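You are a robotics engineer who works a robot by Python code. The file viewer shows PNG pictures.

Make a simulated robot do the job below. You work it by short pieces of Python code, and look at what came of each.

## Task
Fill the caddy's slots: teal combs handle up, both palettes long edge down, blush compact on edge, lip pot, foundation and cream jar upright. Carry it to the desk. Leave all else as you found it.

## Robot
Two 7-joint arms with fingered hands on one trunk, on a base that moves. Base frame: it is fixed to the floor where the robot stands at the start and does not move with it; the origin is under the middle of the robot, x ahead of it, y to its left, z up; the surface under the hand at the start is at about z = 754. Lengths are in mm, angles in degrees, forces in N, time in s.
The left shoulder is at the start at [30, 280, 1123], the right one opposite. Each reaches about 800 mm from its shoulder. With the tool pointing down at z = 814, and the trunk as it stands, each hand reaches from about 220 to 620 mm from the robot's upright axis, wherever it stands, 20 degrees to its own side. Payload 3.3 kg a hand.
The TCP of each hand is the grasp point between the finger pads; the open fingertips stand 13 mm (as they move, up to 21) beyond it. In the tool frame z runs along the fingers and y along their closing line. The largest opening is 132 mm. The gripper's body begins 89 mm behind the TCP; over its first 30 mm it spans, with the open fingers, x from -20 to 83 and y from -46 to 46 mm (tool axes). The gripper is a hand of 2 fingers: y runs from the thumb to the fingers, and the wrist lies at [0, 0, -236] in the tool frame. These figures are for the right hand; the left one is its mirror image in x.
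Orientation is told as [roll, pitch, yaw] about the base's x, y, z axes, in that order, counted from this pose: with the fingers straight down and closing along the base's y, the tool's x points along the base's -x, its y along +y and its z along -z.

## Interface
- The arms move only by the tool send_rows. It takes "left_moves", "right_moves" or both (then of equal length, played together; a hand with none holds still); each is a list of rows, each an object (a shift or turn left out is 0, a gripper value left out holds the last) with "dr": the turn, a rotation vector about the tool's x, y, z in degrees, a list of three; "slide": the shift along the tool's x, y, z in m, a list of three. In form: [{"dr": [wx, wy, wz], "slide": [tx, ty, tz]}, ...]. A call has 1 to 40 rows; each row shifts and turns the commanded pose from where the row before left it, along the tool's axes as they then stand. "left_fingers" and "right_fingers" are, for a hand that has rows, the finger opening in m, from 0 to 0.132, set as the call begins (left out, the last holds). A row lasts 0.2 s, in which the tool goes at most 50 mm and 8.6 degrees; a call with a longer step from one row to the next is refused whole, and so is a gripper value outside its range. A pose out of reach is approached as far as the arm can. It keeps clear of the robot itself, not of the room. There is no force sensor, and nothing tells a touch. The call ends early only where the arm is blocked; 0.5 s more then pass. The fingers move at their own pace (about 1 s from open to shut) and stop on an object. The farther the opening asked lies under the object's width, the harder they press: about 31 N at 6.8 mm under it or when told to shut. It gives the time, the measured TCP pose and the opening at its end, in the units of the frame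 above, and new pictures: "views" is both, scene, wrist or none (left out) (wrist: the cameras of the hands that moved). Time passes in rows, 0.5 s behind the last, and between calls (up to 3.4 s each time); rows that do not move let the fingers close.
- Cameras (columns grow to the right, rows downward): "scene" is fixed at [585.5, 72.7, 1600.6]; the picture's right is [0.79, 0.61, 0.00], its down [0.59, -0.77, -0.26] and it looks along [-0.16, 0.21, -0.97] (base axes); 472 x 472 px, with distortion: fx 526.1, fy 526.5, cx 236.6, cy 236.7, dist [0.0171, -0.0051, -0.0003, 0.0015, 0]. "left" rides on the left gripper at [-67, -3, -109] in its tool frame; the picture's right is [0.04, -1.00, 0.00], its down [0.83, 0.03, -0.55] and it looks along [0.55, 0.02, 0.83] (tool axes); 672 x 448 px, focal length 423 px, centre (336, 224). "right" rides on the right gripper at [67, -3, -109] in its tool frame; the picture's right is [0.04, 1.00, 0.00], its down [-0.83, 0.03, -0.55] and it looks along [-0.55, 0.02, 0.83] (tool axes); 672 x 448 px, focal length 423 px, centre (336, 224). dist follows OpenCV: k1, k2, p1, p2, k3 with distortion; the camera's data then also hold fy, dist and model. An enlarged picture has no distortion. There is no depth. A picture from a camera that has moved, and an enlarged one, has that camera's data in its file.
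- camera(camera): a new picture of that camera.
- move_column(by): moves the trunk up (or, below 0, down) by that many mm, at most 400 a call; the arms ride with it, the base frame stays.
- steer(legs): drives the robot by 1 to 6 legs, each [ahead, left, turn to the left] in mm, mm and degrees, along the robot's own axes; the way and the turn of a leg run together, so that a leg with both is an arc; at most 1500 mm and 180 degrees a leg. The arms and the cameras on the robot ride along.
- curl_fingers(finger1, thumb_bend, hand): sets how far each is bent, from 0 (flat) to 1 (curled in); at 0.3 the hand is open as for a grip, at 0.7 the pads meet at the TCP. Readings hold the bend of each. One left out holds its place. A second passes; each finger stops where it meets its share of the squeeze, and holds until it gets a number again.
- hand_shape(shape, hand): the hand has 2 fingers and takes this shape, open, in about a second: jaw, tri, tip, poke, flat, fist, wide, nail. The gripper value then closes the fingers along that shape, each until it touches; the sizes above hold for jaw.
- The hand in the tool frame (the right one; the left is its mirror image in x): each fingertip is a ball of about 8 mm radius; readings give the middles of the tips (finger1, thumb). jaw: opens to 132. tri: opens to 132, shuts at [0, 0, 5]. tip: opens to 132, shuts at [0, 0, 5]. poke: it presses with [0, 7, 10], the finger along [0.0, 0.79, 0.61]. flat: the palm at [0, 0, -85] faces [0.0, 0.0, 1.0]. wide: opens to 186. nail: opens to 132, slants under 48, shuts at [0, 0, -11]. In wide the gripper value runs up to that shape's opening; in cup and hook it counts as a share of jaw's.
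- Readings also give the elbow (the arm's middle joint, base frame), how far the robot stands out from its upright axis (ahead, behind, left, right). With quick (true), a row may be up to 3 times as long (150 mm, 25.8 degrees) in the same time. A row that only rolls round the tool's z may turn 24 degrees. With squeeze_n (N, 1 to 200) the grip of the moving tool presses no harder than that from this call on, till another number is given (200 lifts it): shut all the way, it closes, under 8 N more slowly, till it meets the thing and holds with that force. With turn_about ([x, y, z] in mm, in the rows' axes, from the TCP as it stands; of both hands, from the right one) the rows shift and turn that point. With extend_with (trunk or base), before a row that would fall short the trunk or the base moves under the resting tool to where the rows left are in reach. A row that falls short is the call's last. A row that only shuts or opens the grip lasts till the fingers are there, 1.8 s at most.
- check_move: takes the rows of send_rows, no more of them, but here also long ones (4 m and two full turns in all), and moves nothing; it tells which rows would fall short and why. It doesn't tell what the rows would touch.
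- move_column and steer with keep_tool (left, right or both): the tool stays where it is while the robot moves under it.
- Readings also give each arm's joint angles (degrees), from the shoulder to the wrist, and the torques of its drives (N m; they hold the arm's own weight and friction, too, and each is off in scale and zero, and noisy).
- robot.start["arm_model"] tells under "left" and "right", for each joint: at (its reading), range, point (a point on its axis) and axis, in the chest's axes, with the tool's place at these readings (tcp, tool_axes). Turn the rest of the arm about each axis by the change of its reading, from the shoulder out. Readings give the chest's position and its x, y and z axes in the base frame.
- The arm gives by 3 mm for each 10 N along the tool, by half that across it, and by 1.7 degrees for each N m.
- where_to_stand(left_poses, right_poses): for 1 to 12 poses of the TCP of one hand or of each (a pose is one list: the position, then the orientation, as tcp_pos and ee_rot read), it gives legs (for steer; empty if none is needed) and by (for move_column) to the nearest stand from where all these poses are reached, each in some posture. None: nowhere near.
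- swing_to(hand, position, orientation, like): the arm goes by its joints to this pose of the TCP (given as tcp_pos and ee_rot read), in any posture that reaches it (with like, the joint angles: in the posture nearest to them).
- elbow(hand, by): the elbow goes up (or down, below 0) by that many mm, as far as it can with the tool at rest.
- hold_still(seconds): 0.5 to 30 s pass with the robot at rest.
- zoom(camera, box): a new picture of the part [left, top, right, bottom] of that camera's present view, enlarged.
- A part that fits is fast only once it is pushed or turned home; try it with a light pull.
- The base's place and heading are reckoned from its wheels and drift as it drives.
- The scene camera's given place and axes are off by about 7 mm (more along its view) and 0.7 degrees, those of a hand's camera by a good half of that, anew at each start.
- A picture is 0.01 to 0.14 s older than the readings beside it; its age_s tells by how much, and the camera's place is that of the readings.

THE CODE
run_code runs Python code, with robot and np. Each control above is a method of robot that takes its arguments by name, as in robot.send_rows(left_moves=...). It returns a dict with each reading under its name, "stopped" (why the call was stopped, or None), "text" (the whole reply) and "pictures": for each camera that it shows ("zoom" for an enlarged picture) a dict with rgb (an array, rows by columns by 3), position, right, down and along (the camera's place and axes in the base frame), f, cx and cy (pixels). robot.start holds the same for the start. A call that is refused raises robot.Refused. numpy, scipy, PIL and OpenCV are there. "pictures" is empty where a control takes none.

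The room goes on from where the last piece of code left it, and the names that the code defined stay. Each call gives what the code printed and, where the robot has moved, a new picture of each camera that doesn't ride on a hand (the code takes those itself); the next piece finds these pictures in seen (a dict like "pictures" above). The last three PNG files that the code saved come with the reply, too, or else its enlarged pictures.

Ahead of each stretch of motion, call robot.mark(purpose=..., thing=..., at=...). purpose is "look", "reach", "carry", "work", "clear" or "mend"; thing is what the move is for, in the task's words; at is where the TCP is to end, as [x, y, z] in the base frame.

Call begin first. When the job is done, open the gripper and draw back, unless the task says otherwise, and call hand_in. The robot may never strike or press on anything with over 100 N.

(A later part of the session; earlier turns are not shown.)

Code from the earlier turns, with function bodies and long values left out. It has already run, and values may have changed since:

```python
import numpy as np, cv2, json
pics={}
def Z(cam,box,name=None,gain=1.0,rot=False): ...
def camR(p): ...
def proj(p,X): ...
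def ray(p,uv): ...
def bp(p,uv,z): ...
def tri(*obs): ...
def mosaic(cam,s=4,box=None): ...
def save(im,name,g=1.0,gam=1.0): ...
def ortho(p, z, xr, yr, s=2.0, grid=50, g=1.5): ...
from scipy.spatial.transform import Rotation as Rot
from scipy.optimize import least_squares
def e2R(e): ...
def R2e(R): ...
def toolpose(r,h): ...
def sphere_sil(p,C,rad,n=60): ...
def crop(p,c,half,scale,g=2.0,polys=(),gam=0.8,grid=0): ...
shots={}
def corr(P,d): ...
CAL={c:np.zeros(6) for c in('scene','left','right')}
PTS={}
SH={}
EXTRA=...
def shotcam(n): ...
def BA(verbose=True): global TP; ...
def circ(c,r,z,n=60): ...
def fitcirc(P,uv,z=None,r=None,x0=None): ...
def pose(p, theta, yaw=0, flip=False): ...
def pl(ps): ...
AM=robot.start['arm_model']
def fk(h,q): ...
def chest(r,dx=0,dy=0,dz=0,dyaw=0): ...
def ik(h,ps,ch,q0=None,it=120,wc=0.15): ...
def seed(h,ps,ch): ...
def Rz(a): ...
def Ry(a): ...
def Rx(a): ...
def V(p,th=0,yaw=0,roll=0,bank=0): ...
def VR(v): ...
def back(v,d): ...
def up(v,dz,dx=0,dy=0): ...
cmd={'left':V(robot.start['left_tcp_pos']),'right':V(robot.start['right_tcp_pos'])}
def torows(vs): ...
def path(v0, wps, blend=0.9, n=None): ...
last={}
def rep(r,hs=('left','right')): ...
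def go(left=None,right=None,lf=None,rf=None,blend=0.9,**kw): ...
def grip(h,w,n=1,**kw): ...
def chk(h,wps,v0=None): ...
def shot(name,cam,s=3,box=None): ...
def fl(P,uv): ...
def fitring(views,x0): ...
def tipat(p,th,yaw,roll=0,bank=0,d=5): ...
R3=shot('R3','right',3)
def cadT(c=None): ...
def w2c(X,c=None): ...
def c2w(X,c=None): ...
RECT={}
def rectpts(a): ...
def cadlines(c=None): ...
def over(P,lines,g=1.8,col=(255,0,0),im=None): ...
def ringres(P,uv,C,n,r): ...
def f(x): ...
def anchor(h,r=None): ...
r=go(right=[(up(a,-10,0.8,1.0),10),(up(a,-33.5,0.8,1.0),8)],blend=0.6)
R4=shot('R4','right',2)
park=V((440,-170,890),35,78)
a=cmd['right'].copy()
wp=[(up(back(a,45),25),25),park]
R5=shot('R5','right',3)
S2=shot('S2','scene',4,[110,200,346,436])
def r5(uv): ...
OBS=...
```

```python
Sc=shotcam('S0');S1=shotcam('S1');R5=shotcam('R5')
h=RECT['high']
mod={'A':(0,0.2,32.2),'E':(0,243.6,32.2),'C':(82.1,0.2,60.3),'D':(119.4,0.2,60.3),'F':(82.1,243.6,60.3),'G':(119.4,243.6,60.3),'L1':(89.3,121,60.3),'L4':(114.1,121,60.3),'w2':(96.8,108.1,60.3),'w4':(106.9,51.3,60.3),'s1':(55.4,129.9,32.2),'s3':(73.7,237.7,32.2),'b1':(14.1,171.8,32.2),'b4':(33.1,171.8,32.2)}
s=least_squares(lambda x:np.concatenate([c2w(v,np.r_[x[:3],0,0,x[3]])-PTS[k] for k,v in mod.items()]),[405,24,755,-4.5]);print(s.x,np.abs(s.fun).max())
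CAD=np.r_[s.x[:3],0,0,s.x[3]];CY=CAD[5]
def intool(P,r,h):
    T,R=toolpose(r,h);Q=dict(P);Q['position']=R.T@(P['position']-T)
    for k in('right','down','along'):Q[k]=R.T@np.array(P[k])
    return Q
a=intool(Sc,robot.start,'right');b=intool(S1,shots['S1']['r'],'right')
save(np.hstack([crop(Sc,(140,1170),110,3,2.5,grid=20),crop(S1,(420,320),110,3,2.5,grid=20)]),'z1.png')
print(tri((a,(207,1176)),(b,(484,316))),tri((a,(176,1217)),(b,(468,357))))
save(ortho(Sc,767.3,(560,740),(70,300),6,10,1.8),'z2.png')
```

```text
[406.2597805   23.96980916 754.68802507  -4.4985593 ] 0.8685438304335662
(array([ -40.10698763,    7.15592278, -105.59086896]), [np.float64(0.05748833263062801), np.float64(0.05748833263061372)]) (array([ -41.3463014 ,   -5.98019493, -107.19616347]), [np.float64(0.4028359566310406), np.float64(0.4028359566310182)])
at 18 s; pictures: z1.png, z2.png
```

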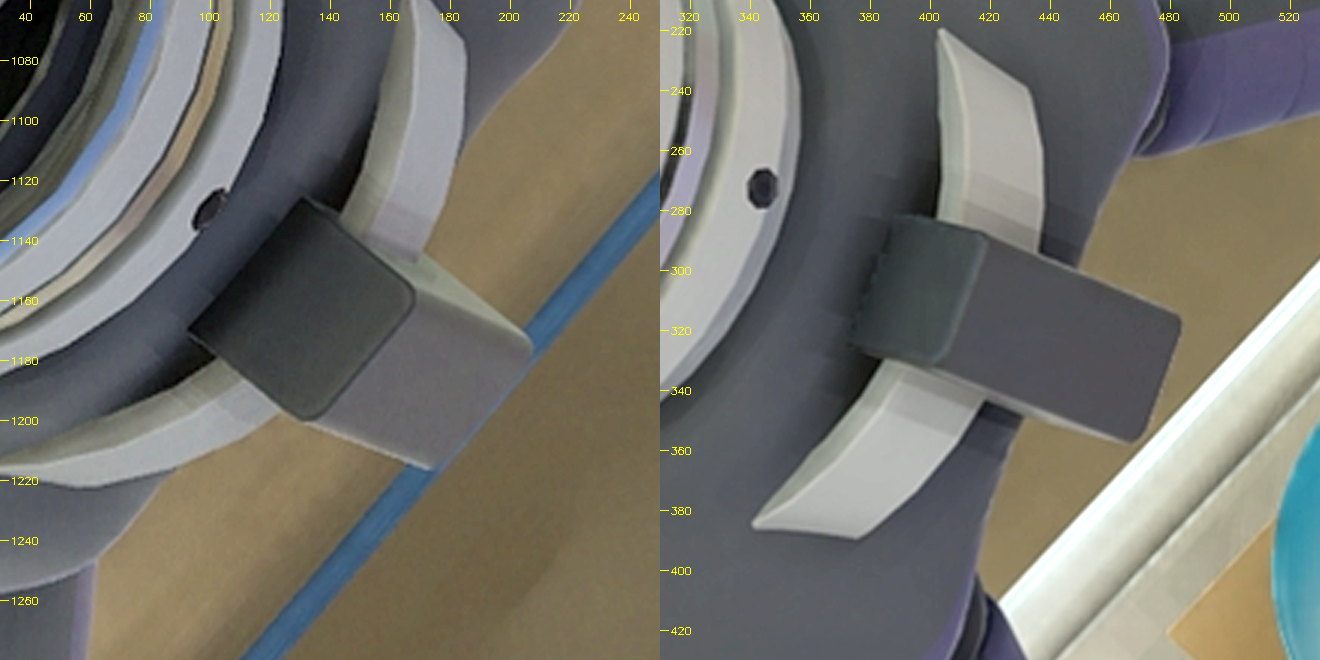

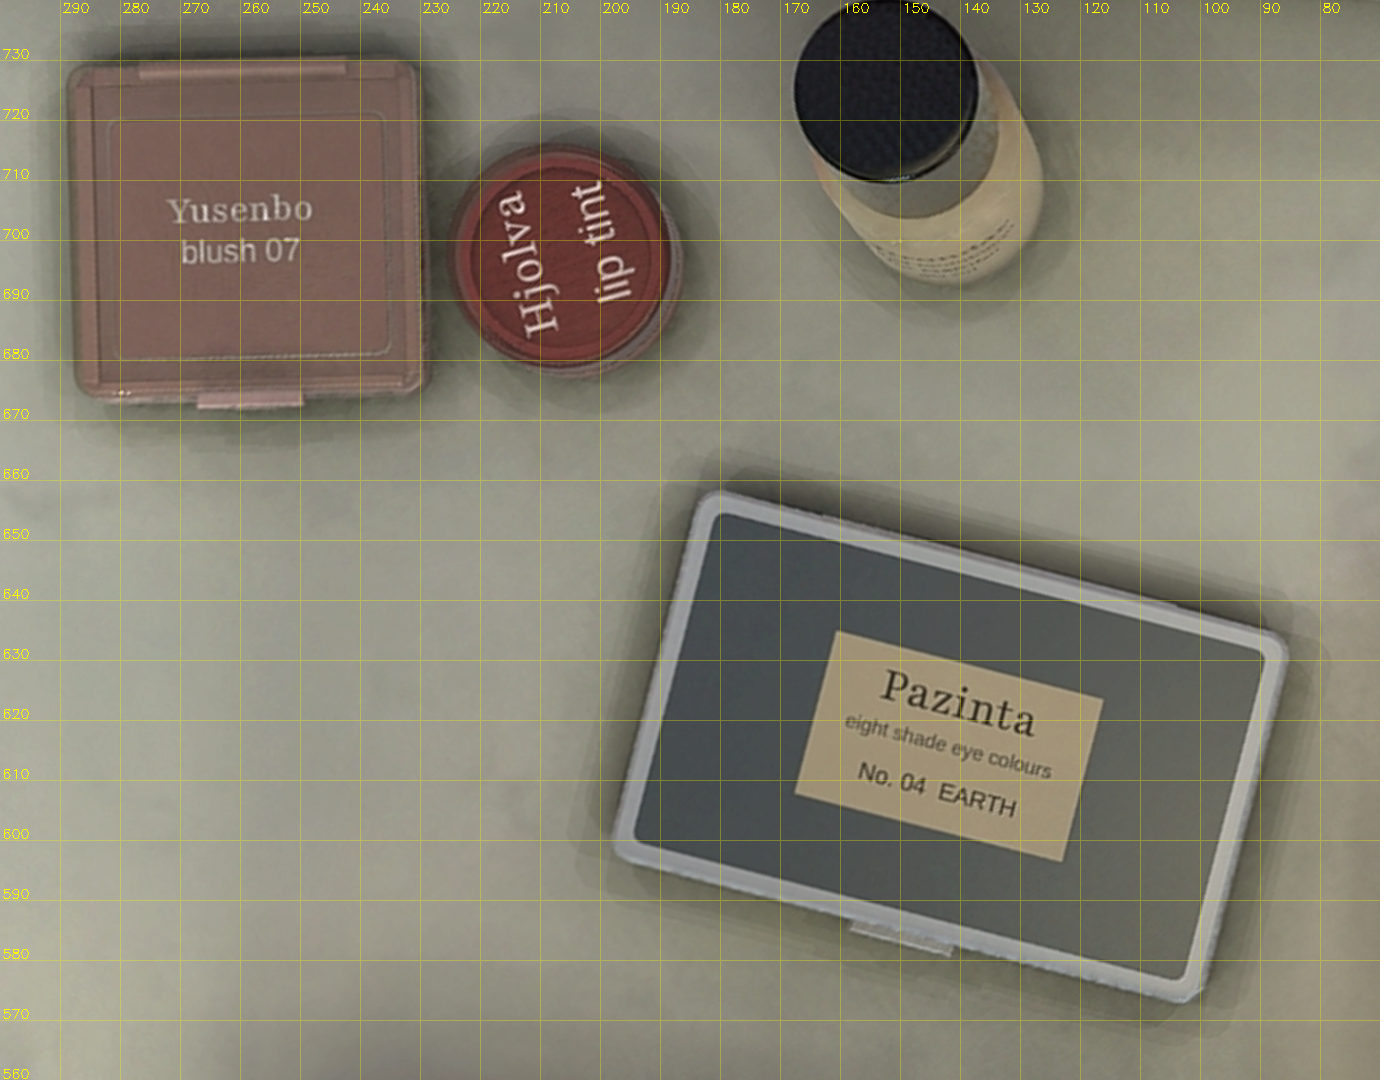

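```python
sp=tipat((601.8,145.6,763.3),30,-14.2)
robot.mark(purpose='reach',thing='small palette',at=sp[:3].tolist())
go(left=[up(back(sp,140),10),(back(sp,40),30)],lf=120)
L1=shot('L1','left',2)
def boxl(C,R,dims):
    d=np.array(dims)/2;q=np.array([[-1,-1],[-1,1],[1,1],[1,-1],[-1,-1]])
    L=[np.c_[q*d[:2],np.full(5,s*d[2])] for s in(-1,1)]+[np.array([[*(a*d[:2]),-d[2]],[*(a*d[:2]),d[2]]]) for a in q[:4]]
    return [l@R.T+C for l in L]
lab=np.array([PTS['lab%d'%i] for i in(1,2,3,4,1)])
save(over(L1,cadlines()+[lab]+boxl(np.array([615.6,142.1,761]),Rz(-14.2),(62.5,101,12.3))),'z1.png')
print(last['r']['left_fingertips'])
```

```text
rows 11
left t 21.0 tcp [578.8 150.6 803.5] err [-1.2 -0.5  1.2] rot err [0.07 0.29 0.3 ] w 118.8 q [100.3, 16.3, -117.0, 78.6, -47.3, -11.1, -130.8] elb [316.5, 339.9, 1150.4]
[[0.3, 68.5, 5.4], [0.8, -67.9, 4.2]]
at 21 s; pictures: scene, z1.png
```

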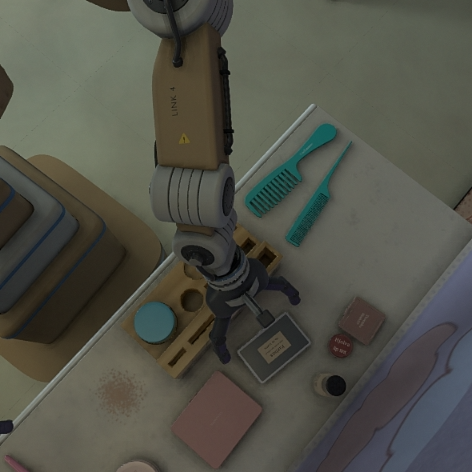

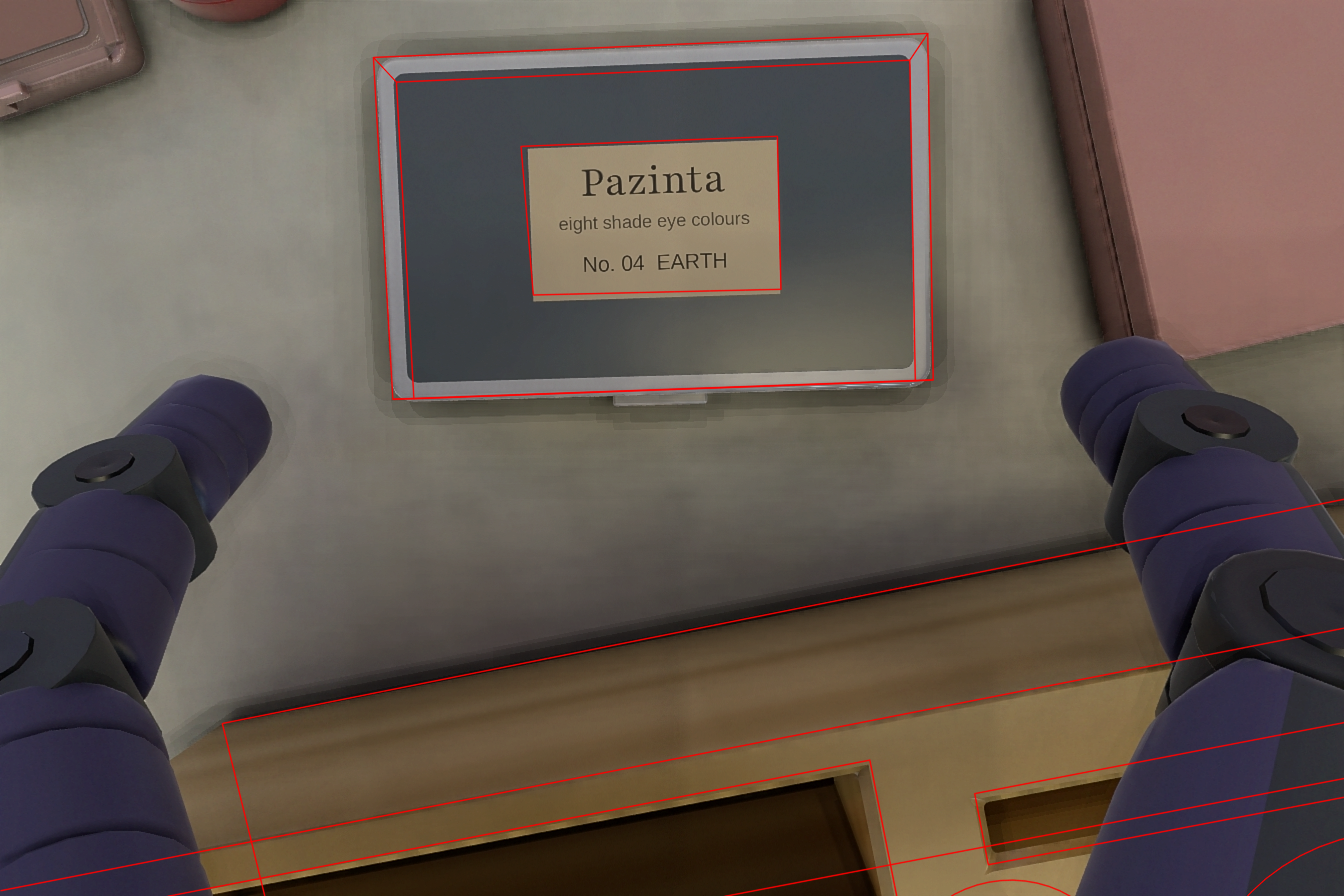

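```python
for k,uv in {'lab1':(781,293),'lab2':(533,301),'lab3':(528,149),'lab4':(777,140),'L4':(871,767),'w3':(975,797),'w2':(989,869)}.items(): OBS.append(('L1',k,uv,2))
BA(False);print({k:v.round(2) for k,v in CAL.items()},SH['L1'].round(2),[PTS[k].round(1) for k in('lab1','lab3','A','C')])
go(left=[(up(sp,-0.5,0.5),15)],blend=0.7)
r=grip('left',0,squeeze_n=30)
L2=shot('L2','left',2)
save(over(L2,[lab]),'z1.png')
R6=shot('R6','right',4,[130,130,400,330]);save(R6['rgb'][::-1,::-1],'z2.png',1.8)
```

```text
{'scene': array([ 2.36,  0.66, -5.45, -0.61,  0.43,  0.39]), 'left': array([ 1.13, -1.74,  5.15,  0.09,  0.06,  0.14]), 'right': array([-0.33, -3.1 ,  5.09,  0.22, -0.06,  0.27])} [-0.03 -0.06 -0.1   0.01 -0.   -0.  ] [array([596.8, 123.1, 764.5]), array([635.2, 161.3, 766.2]), array([406.5,  24.1, 786.6]), array([488. ,  18.1, 814.5])]
rows 5
left t 22.3 tcp [599.4 146.  768.5] err [-0.5 -0.2  1.4] rot err [0.01 0.41 0.35] w 118.8 q [95.0, 11.9, -118.9, 67.3, -42.7, -8.5, -135.4] elb [319.9, 315.2, 1119.5]
left t 24.0 tcp [599.5 145.9 769. ] err [-0.4 -0.3  1.9] rot err [-0.12  0.24  0.2 ] w 91.2 q [95.1, 11.9, -118.9, 67.4, -42.7, -8.6, -135.4] elb [319.9, 315.2, 1119.5]
[[0.3, 53.7, 4.6], [-0.2, -58.2, 5.5]] [0.42, 0.42]
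at 24 s; pictures: scene, z1.png, z2.png
```

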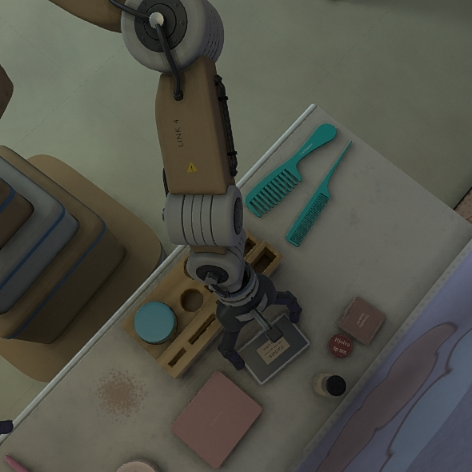

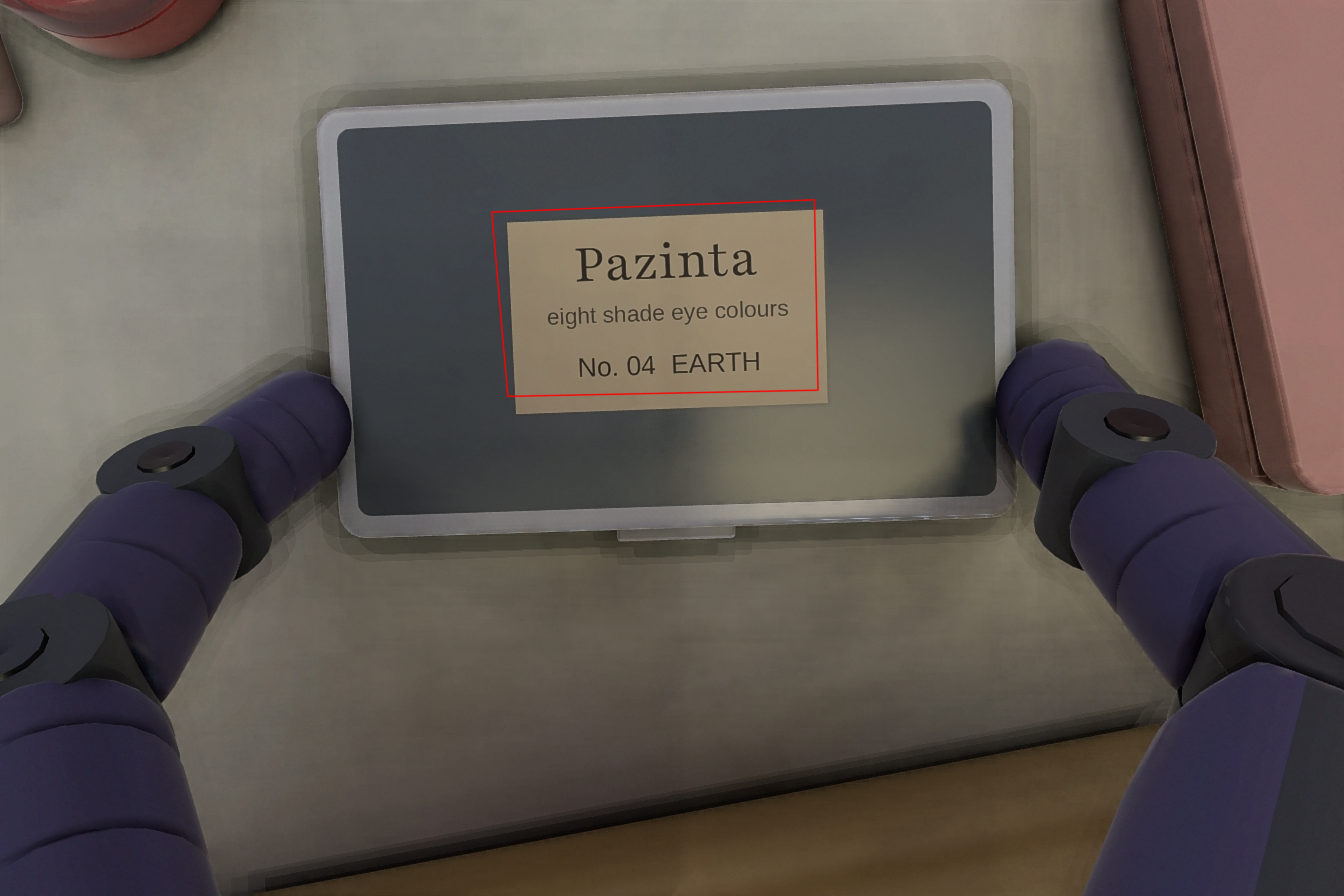

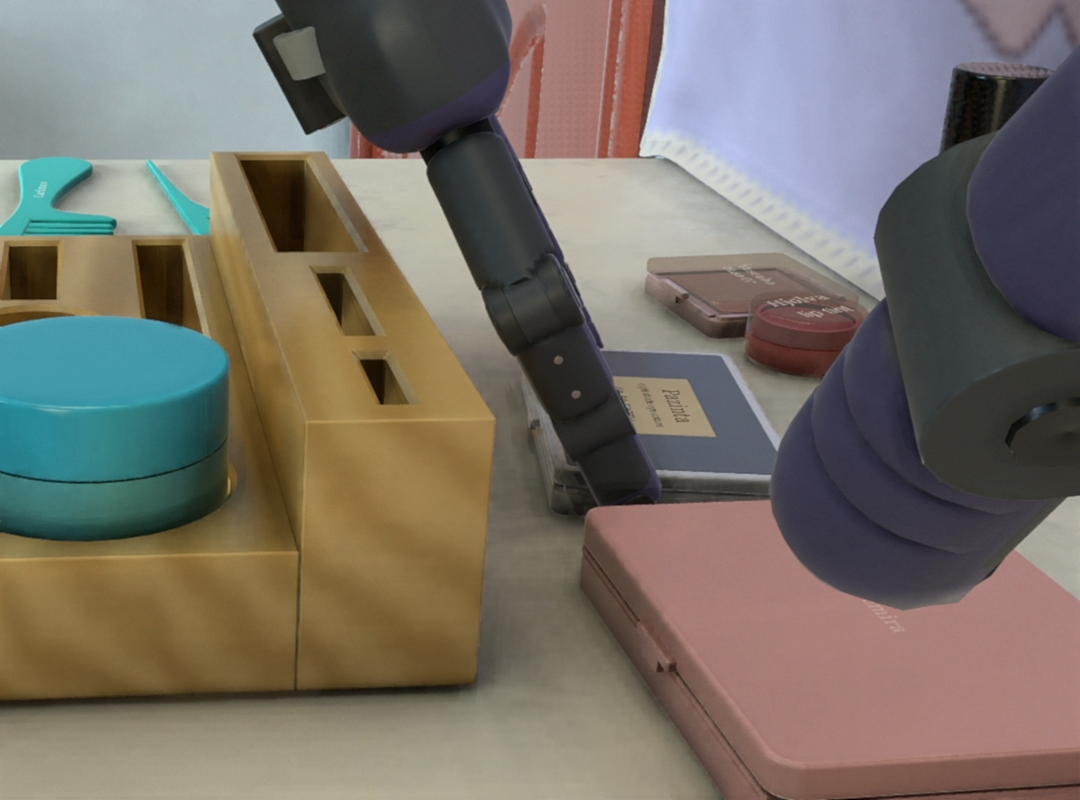

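```python
def toV(T,R,guess,free=(3,4,6)):
    v=guess.copy();free=list(free)
    def f(x):
        v[free]=x;return Rot.from_matrix(VR(v).T@R).as_rotvec()
    s=least_squares(f,guess[free]);v[free]=s.x;v[:3]=T;assert np.abs(s.fun).max()<1e-4;return v
def toolfor(obj_t,Cw,Rw,guess,free=(3,4,6)):
    R=Rw@obj_t[1].T;return toV(Cw-R@obj_t[0],R,guess,free)
def slotc(k,z=None):
    a=RECT[k];return c2w([(a[0]+a[1])/2,(a[2]+a[3])/2,a[4] if z is None else z])
Rup=lambda: Rz(CAD[5])@np.array([[0,0,-1],[0,-1,0],[-1,0,0.]]).T   # object x down, lid toward the robot
L2=shotcam('L2');q=bp(L2,[(828,403),(516,414),(507,222),(823,209)],766.2);print(q.round(1))
C=q.mean(0)-[0,0,5.9];d=(q[1]-q[0]+q[2]-q[3]);yaw=np.degrees(np.arctan2(-d[0],d[1]));print(C,yaw,np.linalg.norm(d)/2)
T,R=toolpose(last['r'],'left');obj=(R.T@(C-T),R.T@Rz(yaw));print(obj[0])
spl=toolfor(obj,slotc('small')+[0,0,31.3+14],Rup(),V((0,0,0),60,CY,-180));print(spl.round(1))
a=cmd['left'].copy()
mid=up(a,125,-45,15);mid[3:6]=[37,-12,-35]
wp=[(up(a,30,-3),18),mid,up(spl,55),(spl,22)]
chk('left',wp)
robot.mark(purpose='carry',thing='small palette',at=up(spl,-36)[:3].tolist())
go(left=wp)
L3=shot('L3','left',2)
R7=shot('R7','right',4,[130,130,400,330])
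def objw(obj,h='left',r=None):
    T,R=toolpose(r or last['r'],h);return T+R@obj[0],R@obj[1]
B=boxl(*objw(obj),(62.5,101,11.8))
save(over(L3,cadlines()+B)[::-1,::-1],'z1.png');save(over(R7,cadlines()+B)[::-1,::-1],'z2.png')
```

```text
[[594.8 122.3 766.2]
 [606.2 167.3 766.2]
 [633.5 160.4 766.2]
 [622.2 115.4 766.2]]
[614.1843879  141.33571339 760.3       ] -14.147540300960772 46.401523898692965
[-8.99726124 -0.85003802 15.18159036]
[ 4.763e+02  2.020e+02  8.475e+02  6.020e+01 -4.300e+00 -1.800e+02
 -1.000e-01]
6 every row is in reach
left fingertips at the last pose, as now bent (base frame): [[476.0, 147.0, 847.0], [484.0, 258.0, 846.0]]
rows 31
left t 30.7 tcp [478.6 201.6 849.4] err [ 2.3 -0.4  1.9] rot err [0.2  0.08 0.01] w 90.7 q [107.0, 6.9, -139.0, 127.7, -80.2, -69.8, 132.7] elb [316.1, 299.3, 1171.6]
at 31 s; pictures: scene, z1.png, z2.png
```

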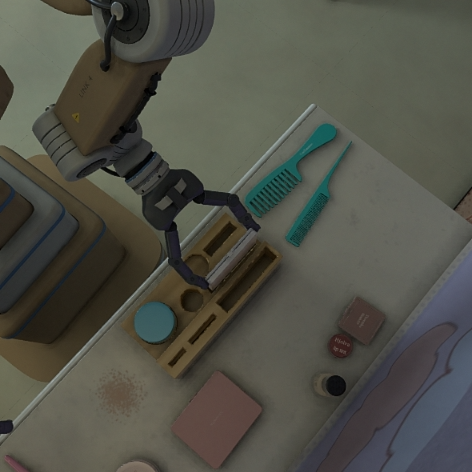

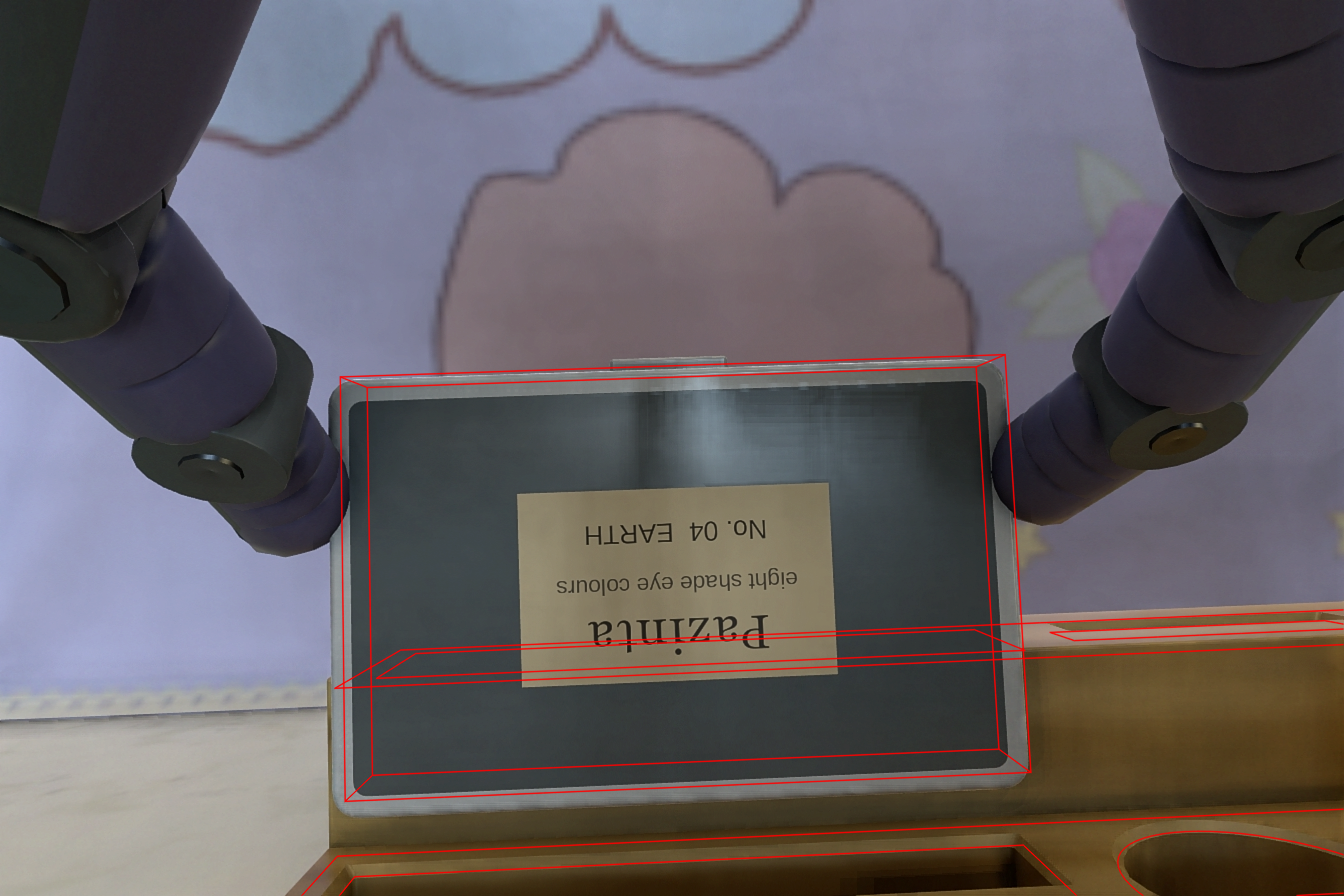

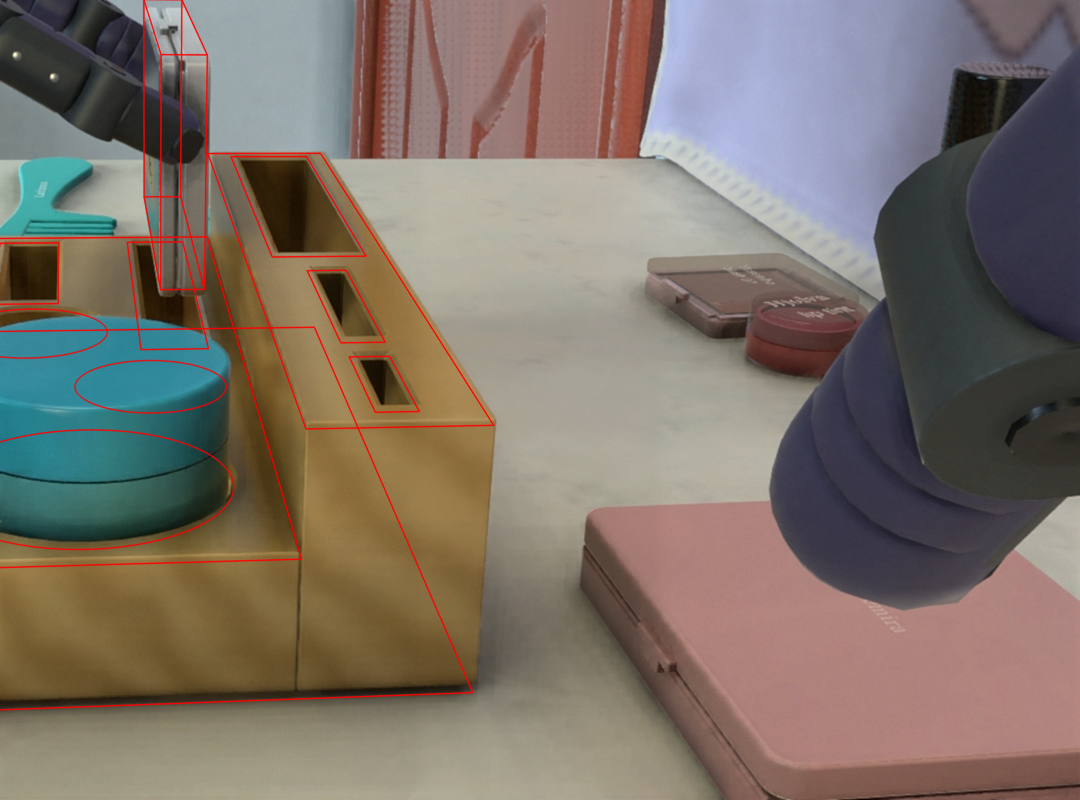

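```python
def pnp(P,X,uv,sig=(3,3,3,.5,.5,.5),px=1.5):
    s=least_squares(lambda d:np.r_[((proj(corr(P,d),X)-uv)/px).ravel(),d/np.array(sig)],np.zeros(6),loss='soft_l1');return corr(P,s.x),s.x.round(2),(s.fun[:-6]*px).round(1)
mod.update({'Abot':(0,0.2,0),'B':(82.1,0.2,32.2),'t4':(106.2,8.4,60.3),'w1':(96.9,51.4,60.3)})
ob=[o for o in OBS if o[0]=='R5' and o[1] in mod]
RF,d,e=pnp(shotcam('R5'),c2w([mod[o[1]] for o in ob]),np.array([o[2] for o in ob]));print(d,e)
def side(s=6,box=[150,180,350,330]):
    P=mosaic('right',s,box)
    for k in('position','right','down','along'):P[k]=RF[k]
    return P
def top(X,half=40,s=6):
    c=proj(corr(pics['scene'],CAL['scene']),X)[0];b=[int(max(0,c[0]-half)),int(max(0,c[1]-half)),int(min(472,c[0]+half)),int(min(472,c[1]+half))]
    return corr(mosaic('scene',s,b),CAL['scene'])
RS=side(6,[300,200,412,350]);SS=top([480,203,840],48)
im=over(RS,cadlines()+B)[::-1,::-1];im2=over(SS,cadlines()+B)
save(im,'z1.png');save(cv2.resize(im2,None,fx=2,fy=2,interpolation=cv2.INTER_CUBIC),'z2.png')
```

```text
[ 0.69  0.64 -2.09  0.06 -0.14  0.02] [ 0.3 -0.7  0.3  0.3  1.4 -0.9  0.9 -0.3  0.5 -0.3 -0.  -0.1 -0.1  0.1
 -0.2  1.6 -1.7  1.  -0.2  0.1 -1.3 -0.6  0.4 -0.1 -0.8  0.4]
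at 31 s; pictures: z1.png, z2.png
```

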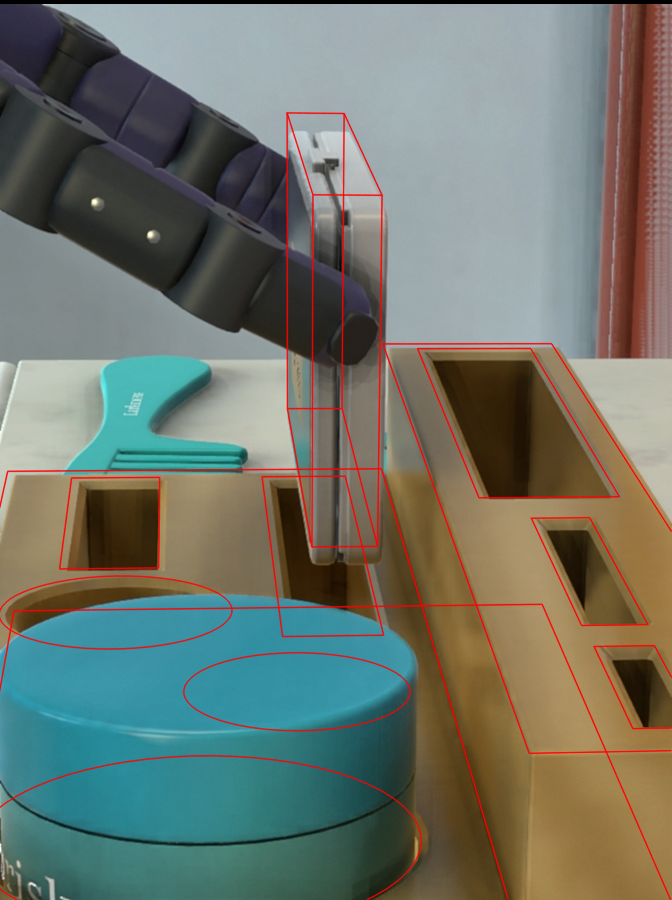

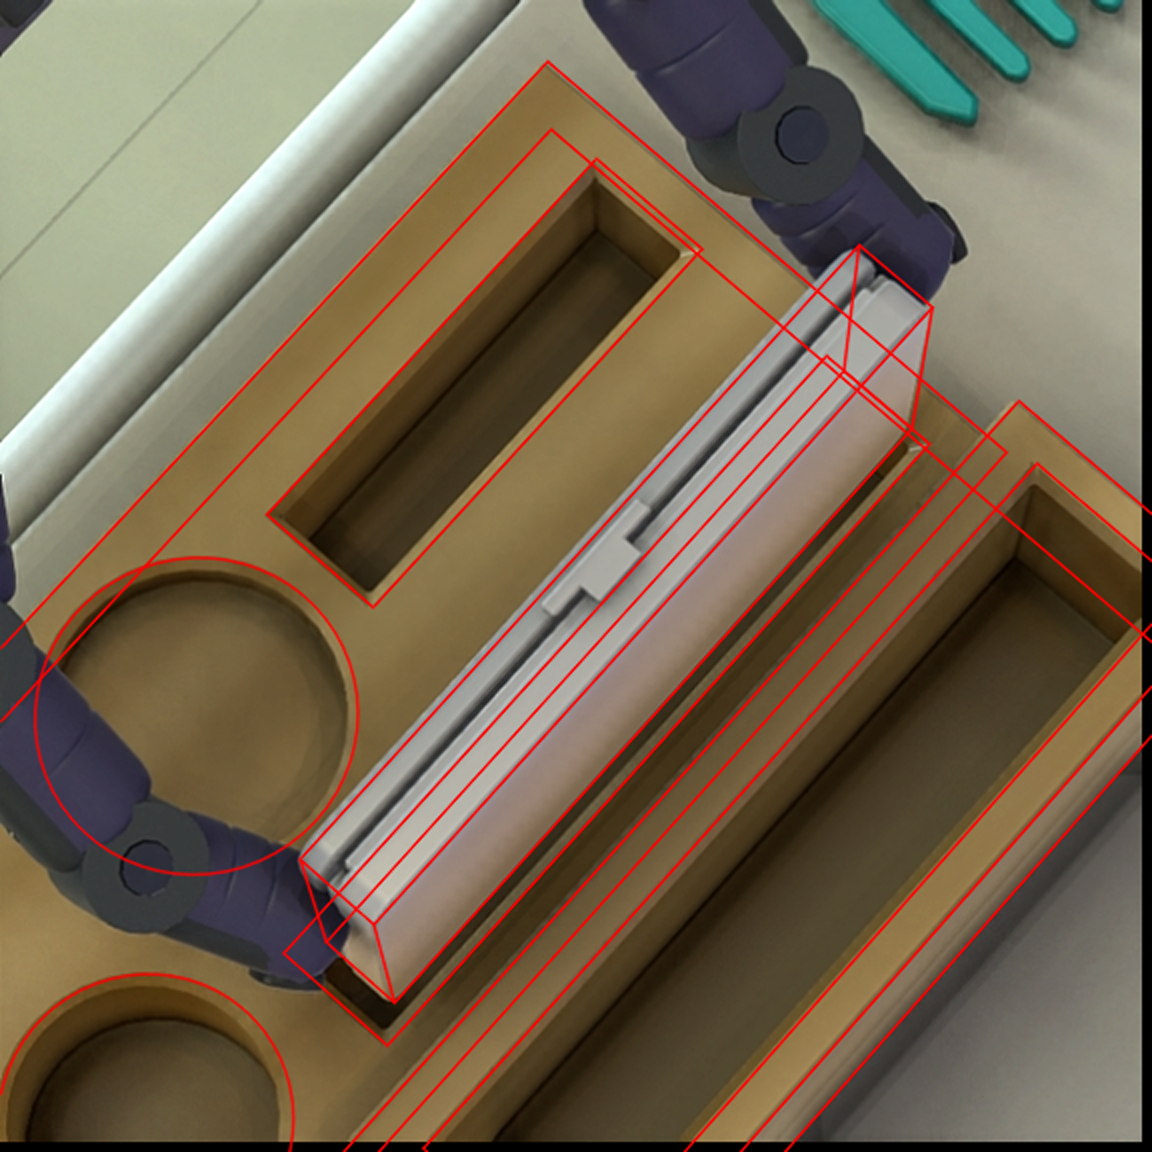

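```python
a=cmd['left'].copy()
go(left=[(up(a,-7,-2.1,0.3),8),(up(a,-34.5,-2.1,0.3),8)],blend=0.6)
RS=side(6,[300,200,412,350]);SS=top([480,203,820],48)
B=boxl(*objw(obj),(62.5,101,11.8))
save(np.hstack([over(RS,[])[::-1,::-1],cv2.resize(over(SS,cadlines()),(900,900),interpolation=cv2.INTER_CUBIC)]),'z1.png')
print(last['r']['left_joint torques'])
```

```text
rows 6
left t 32.3 tcp [475.6 201.  815.2] err [ 1.4 -1.3  2.2] rot err [0.2  0.08 0.01] w 90.7 q [100.2, 9.0, -139.7, 122.5, -73.9, -75.1, 123.8] elb [321.2, 308.1, 1139.1]
[11.79, -0.5, 3.83, 0.4, -0.49, -0.4, -0.08]
at 32 s; pictures: scene, z1.png
```

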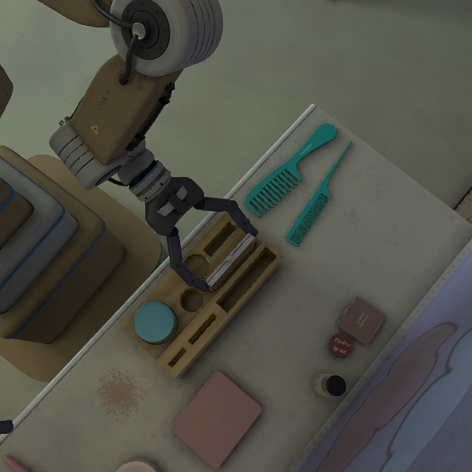

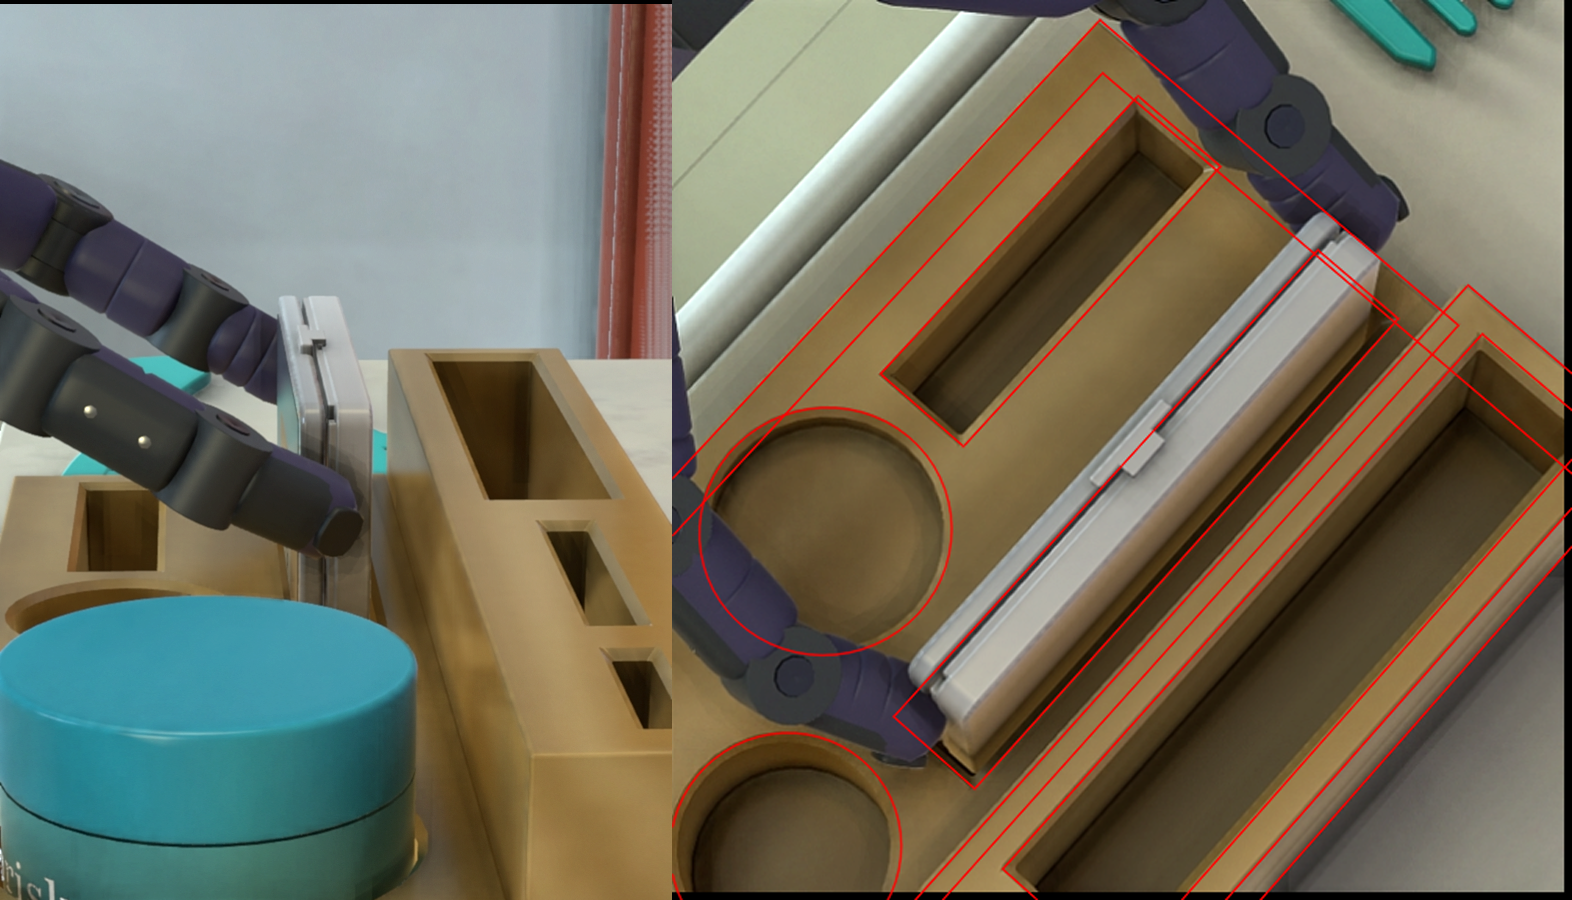

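```python
a=cmd['left'].copy()
c1=up(back(a,35),45)
bl=tipat((683,260.3,763),42,1.5)
mid=V((535,235,915),48,-2,-90)
pre=up(bl,22,-32)
wp=[mid,up(back(bl,120),10),(pre,28)]
chk('left',[c1]+wp+[bl])
robot.mark(purpose='clear',thing='small palette',at=c1[:3].tolist())
grip('left',116)
go(left=[(c1,28)],blend=0.5)
robot.mark(purpose='reach',thing='blush compact',at=bl[:3].tolist())
go(left=wp,lf=69)
L4=shot('L4','left',2)
BL=boxl(np.array([701.8,258.7,761.3]),Rz(1.5),(55.5,59.2,13))+[circ((697.5,205.8),18.3,773),circ((697.5,205.8),18.3,755)]
save(over(L4,BL),'z1.png');print(last['r']['left_fingertips'])
```

```text
7 left hand would fall short: row 5 (row 5: joint 5, 7 at its end (1 is at the shoulder); short by 23.0 mm and 26.0 degrees; another posture of the arm reaches the last pose; with extend_with the robot looks for a place from which the rows are in reach)
left fingertips at the last pose, as now bent (base frame): [[680.0, 313.0, 765.0], [683.0, 202.0, 764.0]]
left t 33.7 tcp [475.5 200.9 815.4] err [ 1.3 -1.4  2.4] rot err [0.2  0.08 0.01] w 116.3 q [100.3, 9.0, -139.7, 122.6, -73.9, -75.1, 123.9] elb [321.2, 308.1, 1139.1]
[[-0.1, 65.6, 4.7], [-0.4, -66.1, 5.0]] [0.35, 0.35]
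rows 4
left t 35.2 tcp [439.5 205.3 877.1] err [-4.4  0.7  1.7] rot err [-0.12  0.41 -0.1 ] w 116.3 q [30.0, 41.4, -44.7, 140.1, -34.8, -85.1, 0.6] elb [154.0, 458.4, 926.9]
time_s: 40.3
left_tcp_pos: [588.9, 253.0, 875.8]
left_ee_rot: [-16.6, -40.7, 25.5]
left_gripper_width: 68.8
left_shape: jaw
left_bend: [0.49, 0.49]
left_fingertips: [[0.3, 41.3, 4.4], [0.5, -43.6, 4.9]]
left_joint angles: [44.9, 1.9, 7.1, 91.2, -84.2, -88.6, -173.7]
left_joint torques: [12.26, -0.38, 1.41, 3.56, 0.65, 0.31, -0.07]
left_elbow: [245.5, 293.5, 927.4]
left hand out of reach, approached as far as the arm can: row 22 (row 22: joint 5, 7 at its end (1 is at the shoulder); short by 2.0 mm and 4.0 degrees)
right_tcp_pos: [442.1, -169.8, 888.9]
right_ee_rot: [-0.2, -35.2, 77.9]
right_gripper_width: 78.2
right_shape: jaw
right_bend: [0.46, 0.47]
right_fingertips: [[-0.1, 47.3, 4.8], [-0.1, -48.0, 4.1]]
right_joint angles: [113.1, 45.8, -116.4, 104.9, -40.0, 20.1, -11.2]
right_joint torques: [11.84, -1.84, 4.19, -1.57, 0.77, 0.07, 0.03]
right_elbow: [244.9, -471.4, 1188.6]
left joints allow a turn about the tool's z of: [0.0, -360.0]
trunk travel left (down, up): [-405.0, 356.0]
robot x, y, heading: [2.2, 1.0, -0.2]
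stands out: [616.0, 280.0, 360.0, 545.0]
chest position: [14.9, -0.9, 1122.7]
chest axes: [[0.9985, 0.0, -0.0542], [0.0, 1.0, 0.0005], [0.0542, -0.0005, 0.9985]]
rows 28
left t 40.3 tcp [588.9 253.  875.8] err [-58.8  -7.2  87.1] rot err [-12.43  -1.65  12.94] w 68.8 q [44.9, 1.9, 7.1, 91.2, -84.2, -88.6, -173.7] elb [245.5, 293.5, 927.4]
[[0.3, 41.3, 4.4], [0.5, -43.6, 4.9]]
at 40 s; pictures: scene, z1.png
```

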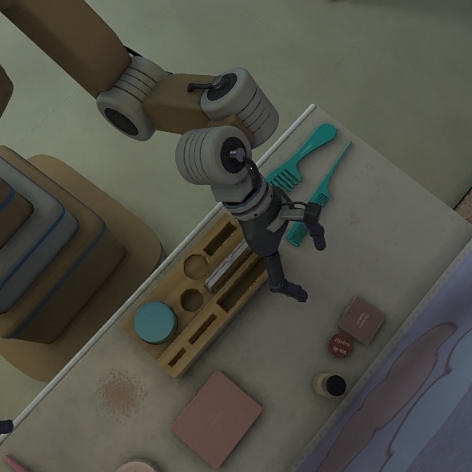

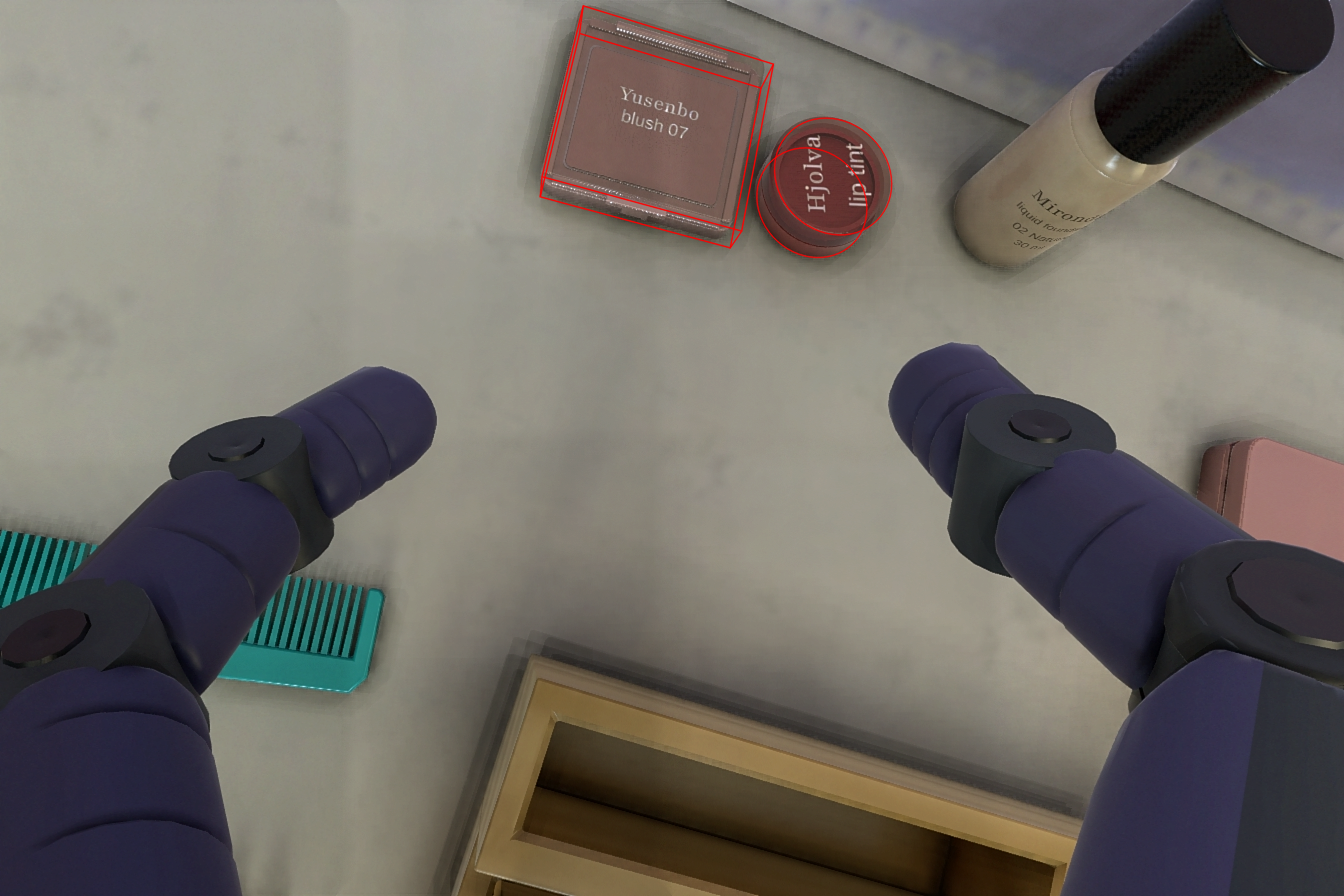

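```python
def anchor(h,r=None,rot=False):
    r=r or last['r'];T,R=toolpose(r,h)
    if rot:
        g=cmd[h].copy();g[6]=0;cmd[h]=toV(T,R,g,(3,4,5))
    else: cmd[h][:3]=T
anchor('left',rot=True);print(cmd['left'].round(1))
def manifold(h,v,q0,ch=None,step=6,n=90):
    ch=ch or chest(last['r']);lo,hi=np.array(AM[h]['range']).T
    p=ch[1].T@(v[:3]-ch[0]);R=ch[1].T@VR(v);out=[]
    for sg in(1,-1):
        q=np.array(q0,float);prev=None;br=[]
        for i in range(n):
            for k in range(12 if i==0 else 3):
                T,Rt,P,A=fk(h,q);e=np.r_[(p-T)/200,Rot.from_matrix(R@Rt.T).as_rotvec()];J=np.vstack([np.cross(A,T-P).T/200,A.T])
                dq=np.degrees(np.linalg.pinv(J,1e-3)@e);q+=dq*min(1,15/max(1e-9,np.abs(dq).max()))
            nv=np.linalg.svd(J)[2][-1]
            nv*=np.sign(nv@prev) if prev is not None else sg*np.sign(nv[2])
            prev=nv;br.append((q.copy(),ch[1]@P[3]+ch[0],np.minimum(q-lo,hi-q),np.linalg.norm(e)))
            if br[-1][2].min()<-25:break
            q=q+nv*step
        out=br[::-1]+out[1:] if sg==1 else out+br[1:]
    return out
def showm(m,every=4):
    for q,e,mg,er in m[::every]: print('  ',q.round(0),e.round(0),'margin %.0f j%d'%(mg.min(),mg.argmin()+1),'' if er<0.01 else 'ERR')
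q=last['r']['left_joint angles']
showm(manifold('left',cmd['left'],q))
wp=[(pre,28)]
chk('left',wp+[bl])
```

```text
[588.9 253.  875.8  43.4   0.9 -18.4   0. ]
   [  40.    2.    5.   95.  -58.  -88. -198.] [229. 289. 908.] margin -26 j7 
   [  44.    3.    5.   92.  -74.  -87. -182.] [241. 297. 921.] margin -10 j7 
   [  47.    8.   -0.   88.  -87.  -83. -164.] [253. 317. 937.] margin -3 j5 
   [  52.   16.  -13.   88.  -89.  -74. -150.] [261. 351. 958.] margin -5 j5 
   [  57.   24.  -29.   89.  -85.  -64. -139.] [266. 384. 986.] margin -1 j5 
   [  65.   31.  -46.   91.  -79.  -55. -131.] [ 271.  409. 1020.] margin 5 j5 
   [  75.   35.  -63.   92.  -73.  -47. -123.] [ 275.  424. 1057.] margin 11 j5 
   [  85.   37.  -81.   94.  -66.  -40. -116.] [ 279.  430. 1095.] margin 18 j5 
   [  96.   36.  -99.   95.  -58.  -34. -109.] [ 282.  427. 1134.] margin 26 j5 
   [ 107.   33. -116.   96.  -50.  -29. -102.] [ 284.  415. 1173.] margin 31 j3 
   [ 116.   27. -133.   98.  -40.  -24.  -94.] [ 286.  391. 1211.] margin 14 j3 
   [ 123.   19. -148.   99.  -29.  -20.  -86.] [ 286.  356. 1243.] margin -1 j3 
   [ 128.    8. -163.  100.  -17.  -18.  -76.] [ 284.  311. 1266.] margin -16 j3 
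2 every row is in reach
left fingertips at the last pose, as now bent (base frame): [[680.0, 302.0, 763.0], [682.0, 217.0, 763.0]]
at 40 s; pictures: scene
```

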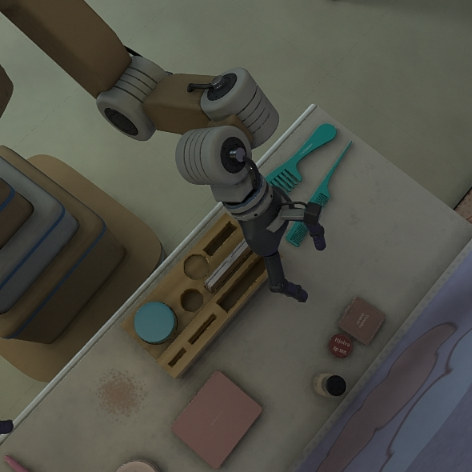

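```python
def dry(left=None,right=None,blend=0.9):
    W={h:w for h,w in(('left',left),('right',right)) if w is not None}
    n=max(len(path(cmd[h],w,blend))-1 for h,w in W.items())
    PP={h:path(cmd[h],w,blend,n) for h,w in W.items()}
    if n>40:
        idx=np.round(np.linspace(0,n,41)).astype(int);PP={h:p[idx] for h,p in PP.items()}
    r=robot.check_move(**{h+'_moves':torows(p) for h,p in PP.items()})
    ok='every row is in reach' in r['text']
    if not ok: print(n,r['text'])
    return ok
_go=go
def go(left=None,right=None,lf=None,rf=None,blend=0.9,**kw):
    assert dry(left,right,blend),'not in reach'
    return _go(left,right,lf,rf,blend,**kw)
m=up(back(bl,75),5);m[5]=-10
robot.mark(purpose='reach',thing='blush compact',at=bl[:3].tolist())
go(left=[(m,32),(pre,22)])
L5=shot('L5','left',2)
save(over(L5,BL),'z1.png');print(last['r']['left_fingertips'])
```

```text
rows 6
left t 42.7 tcp [646.2 259.9 787.8] err [-1.5 -0.3 -0.9] rot err [0.15 0.1  0.23] w 68.7 q [65.0, 27.7, -61.5, 69.0, -45.3, -45.5, -173.0] elb [275.4, 394.0, 1008.0]
[[0.3, 41.3, 4.4], [0.5, -43.6, 4.9]]
at 43 s; pictures: scene, z1.png
```

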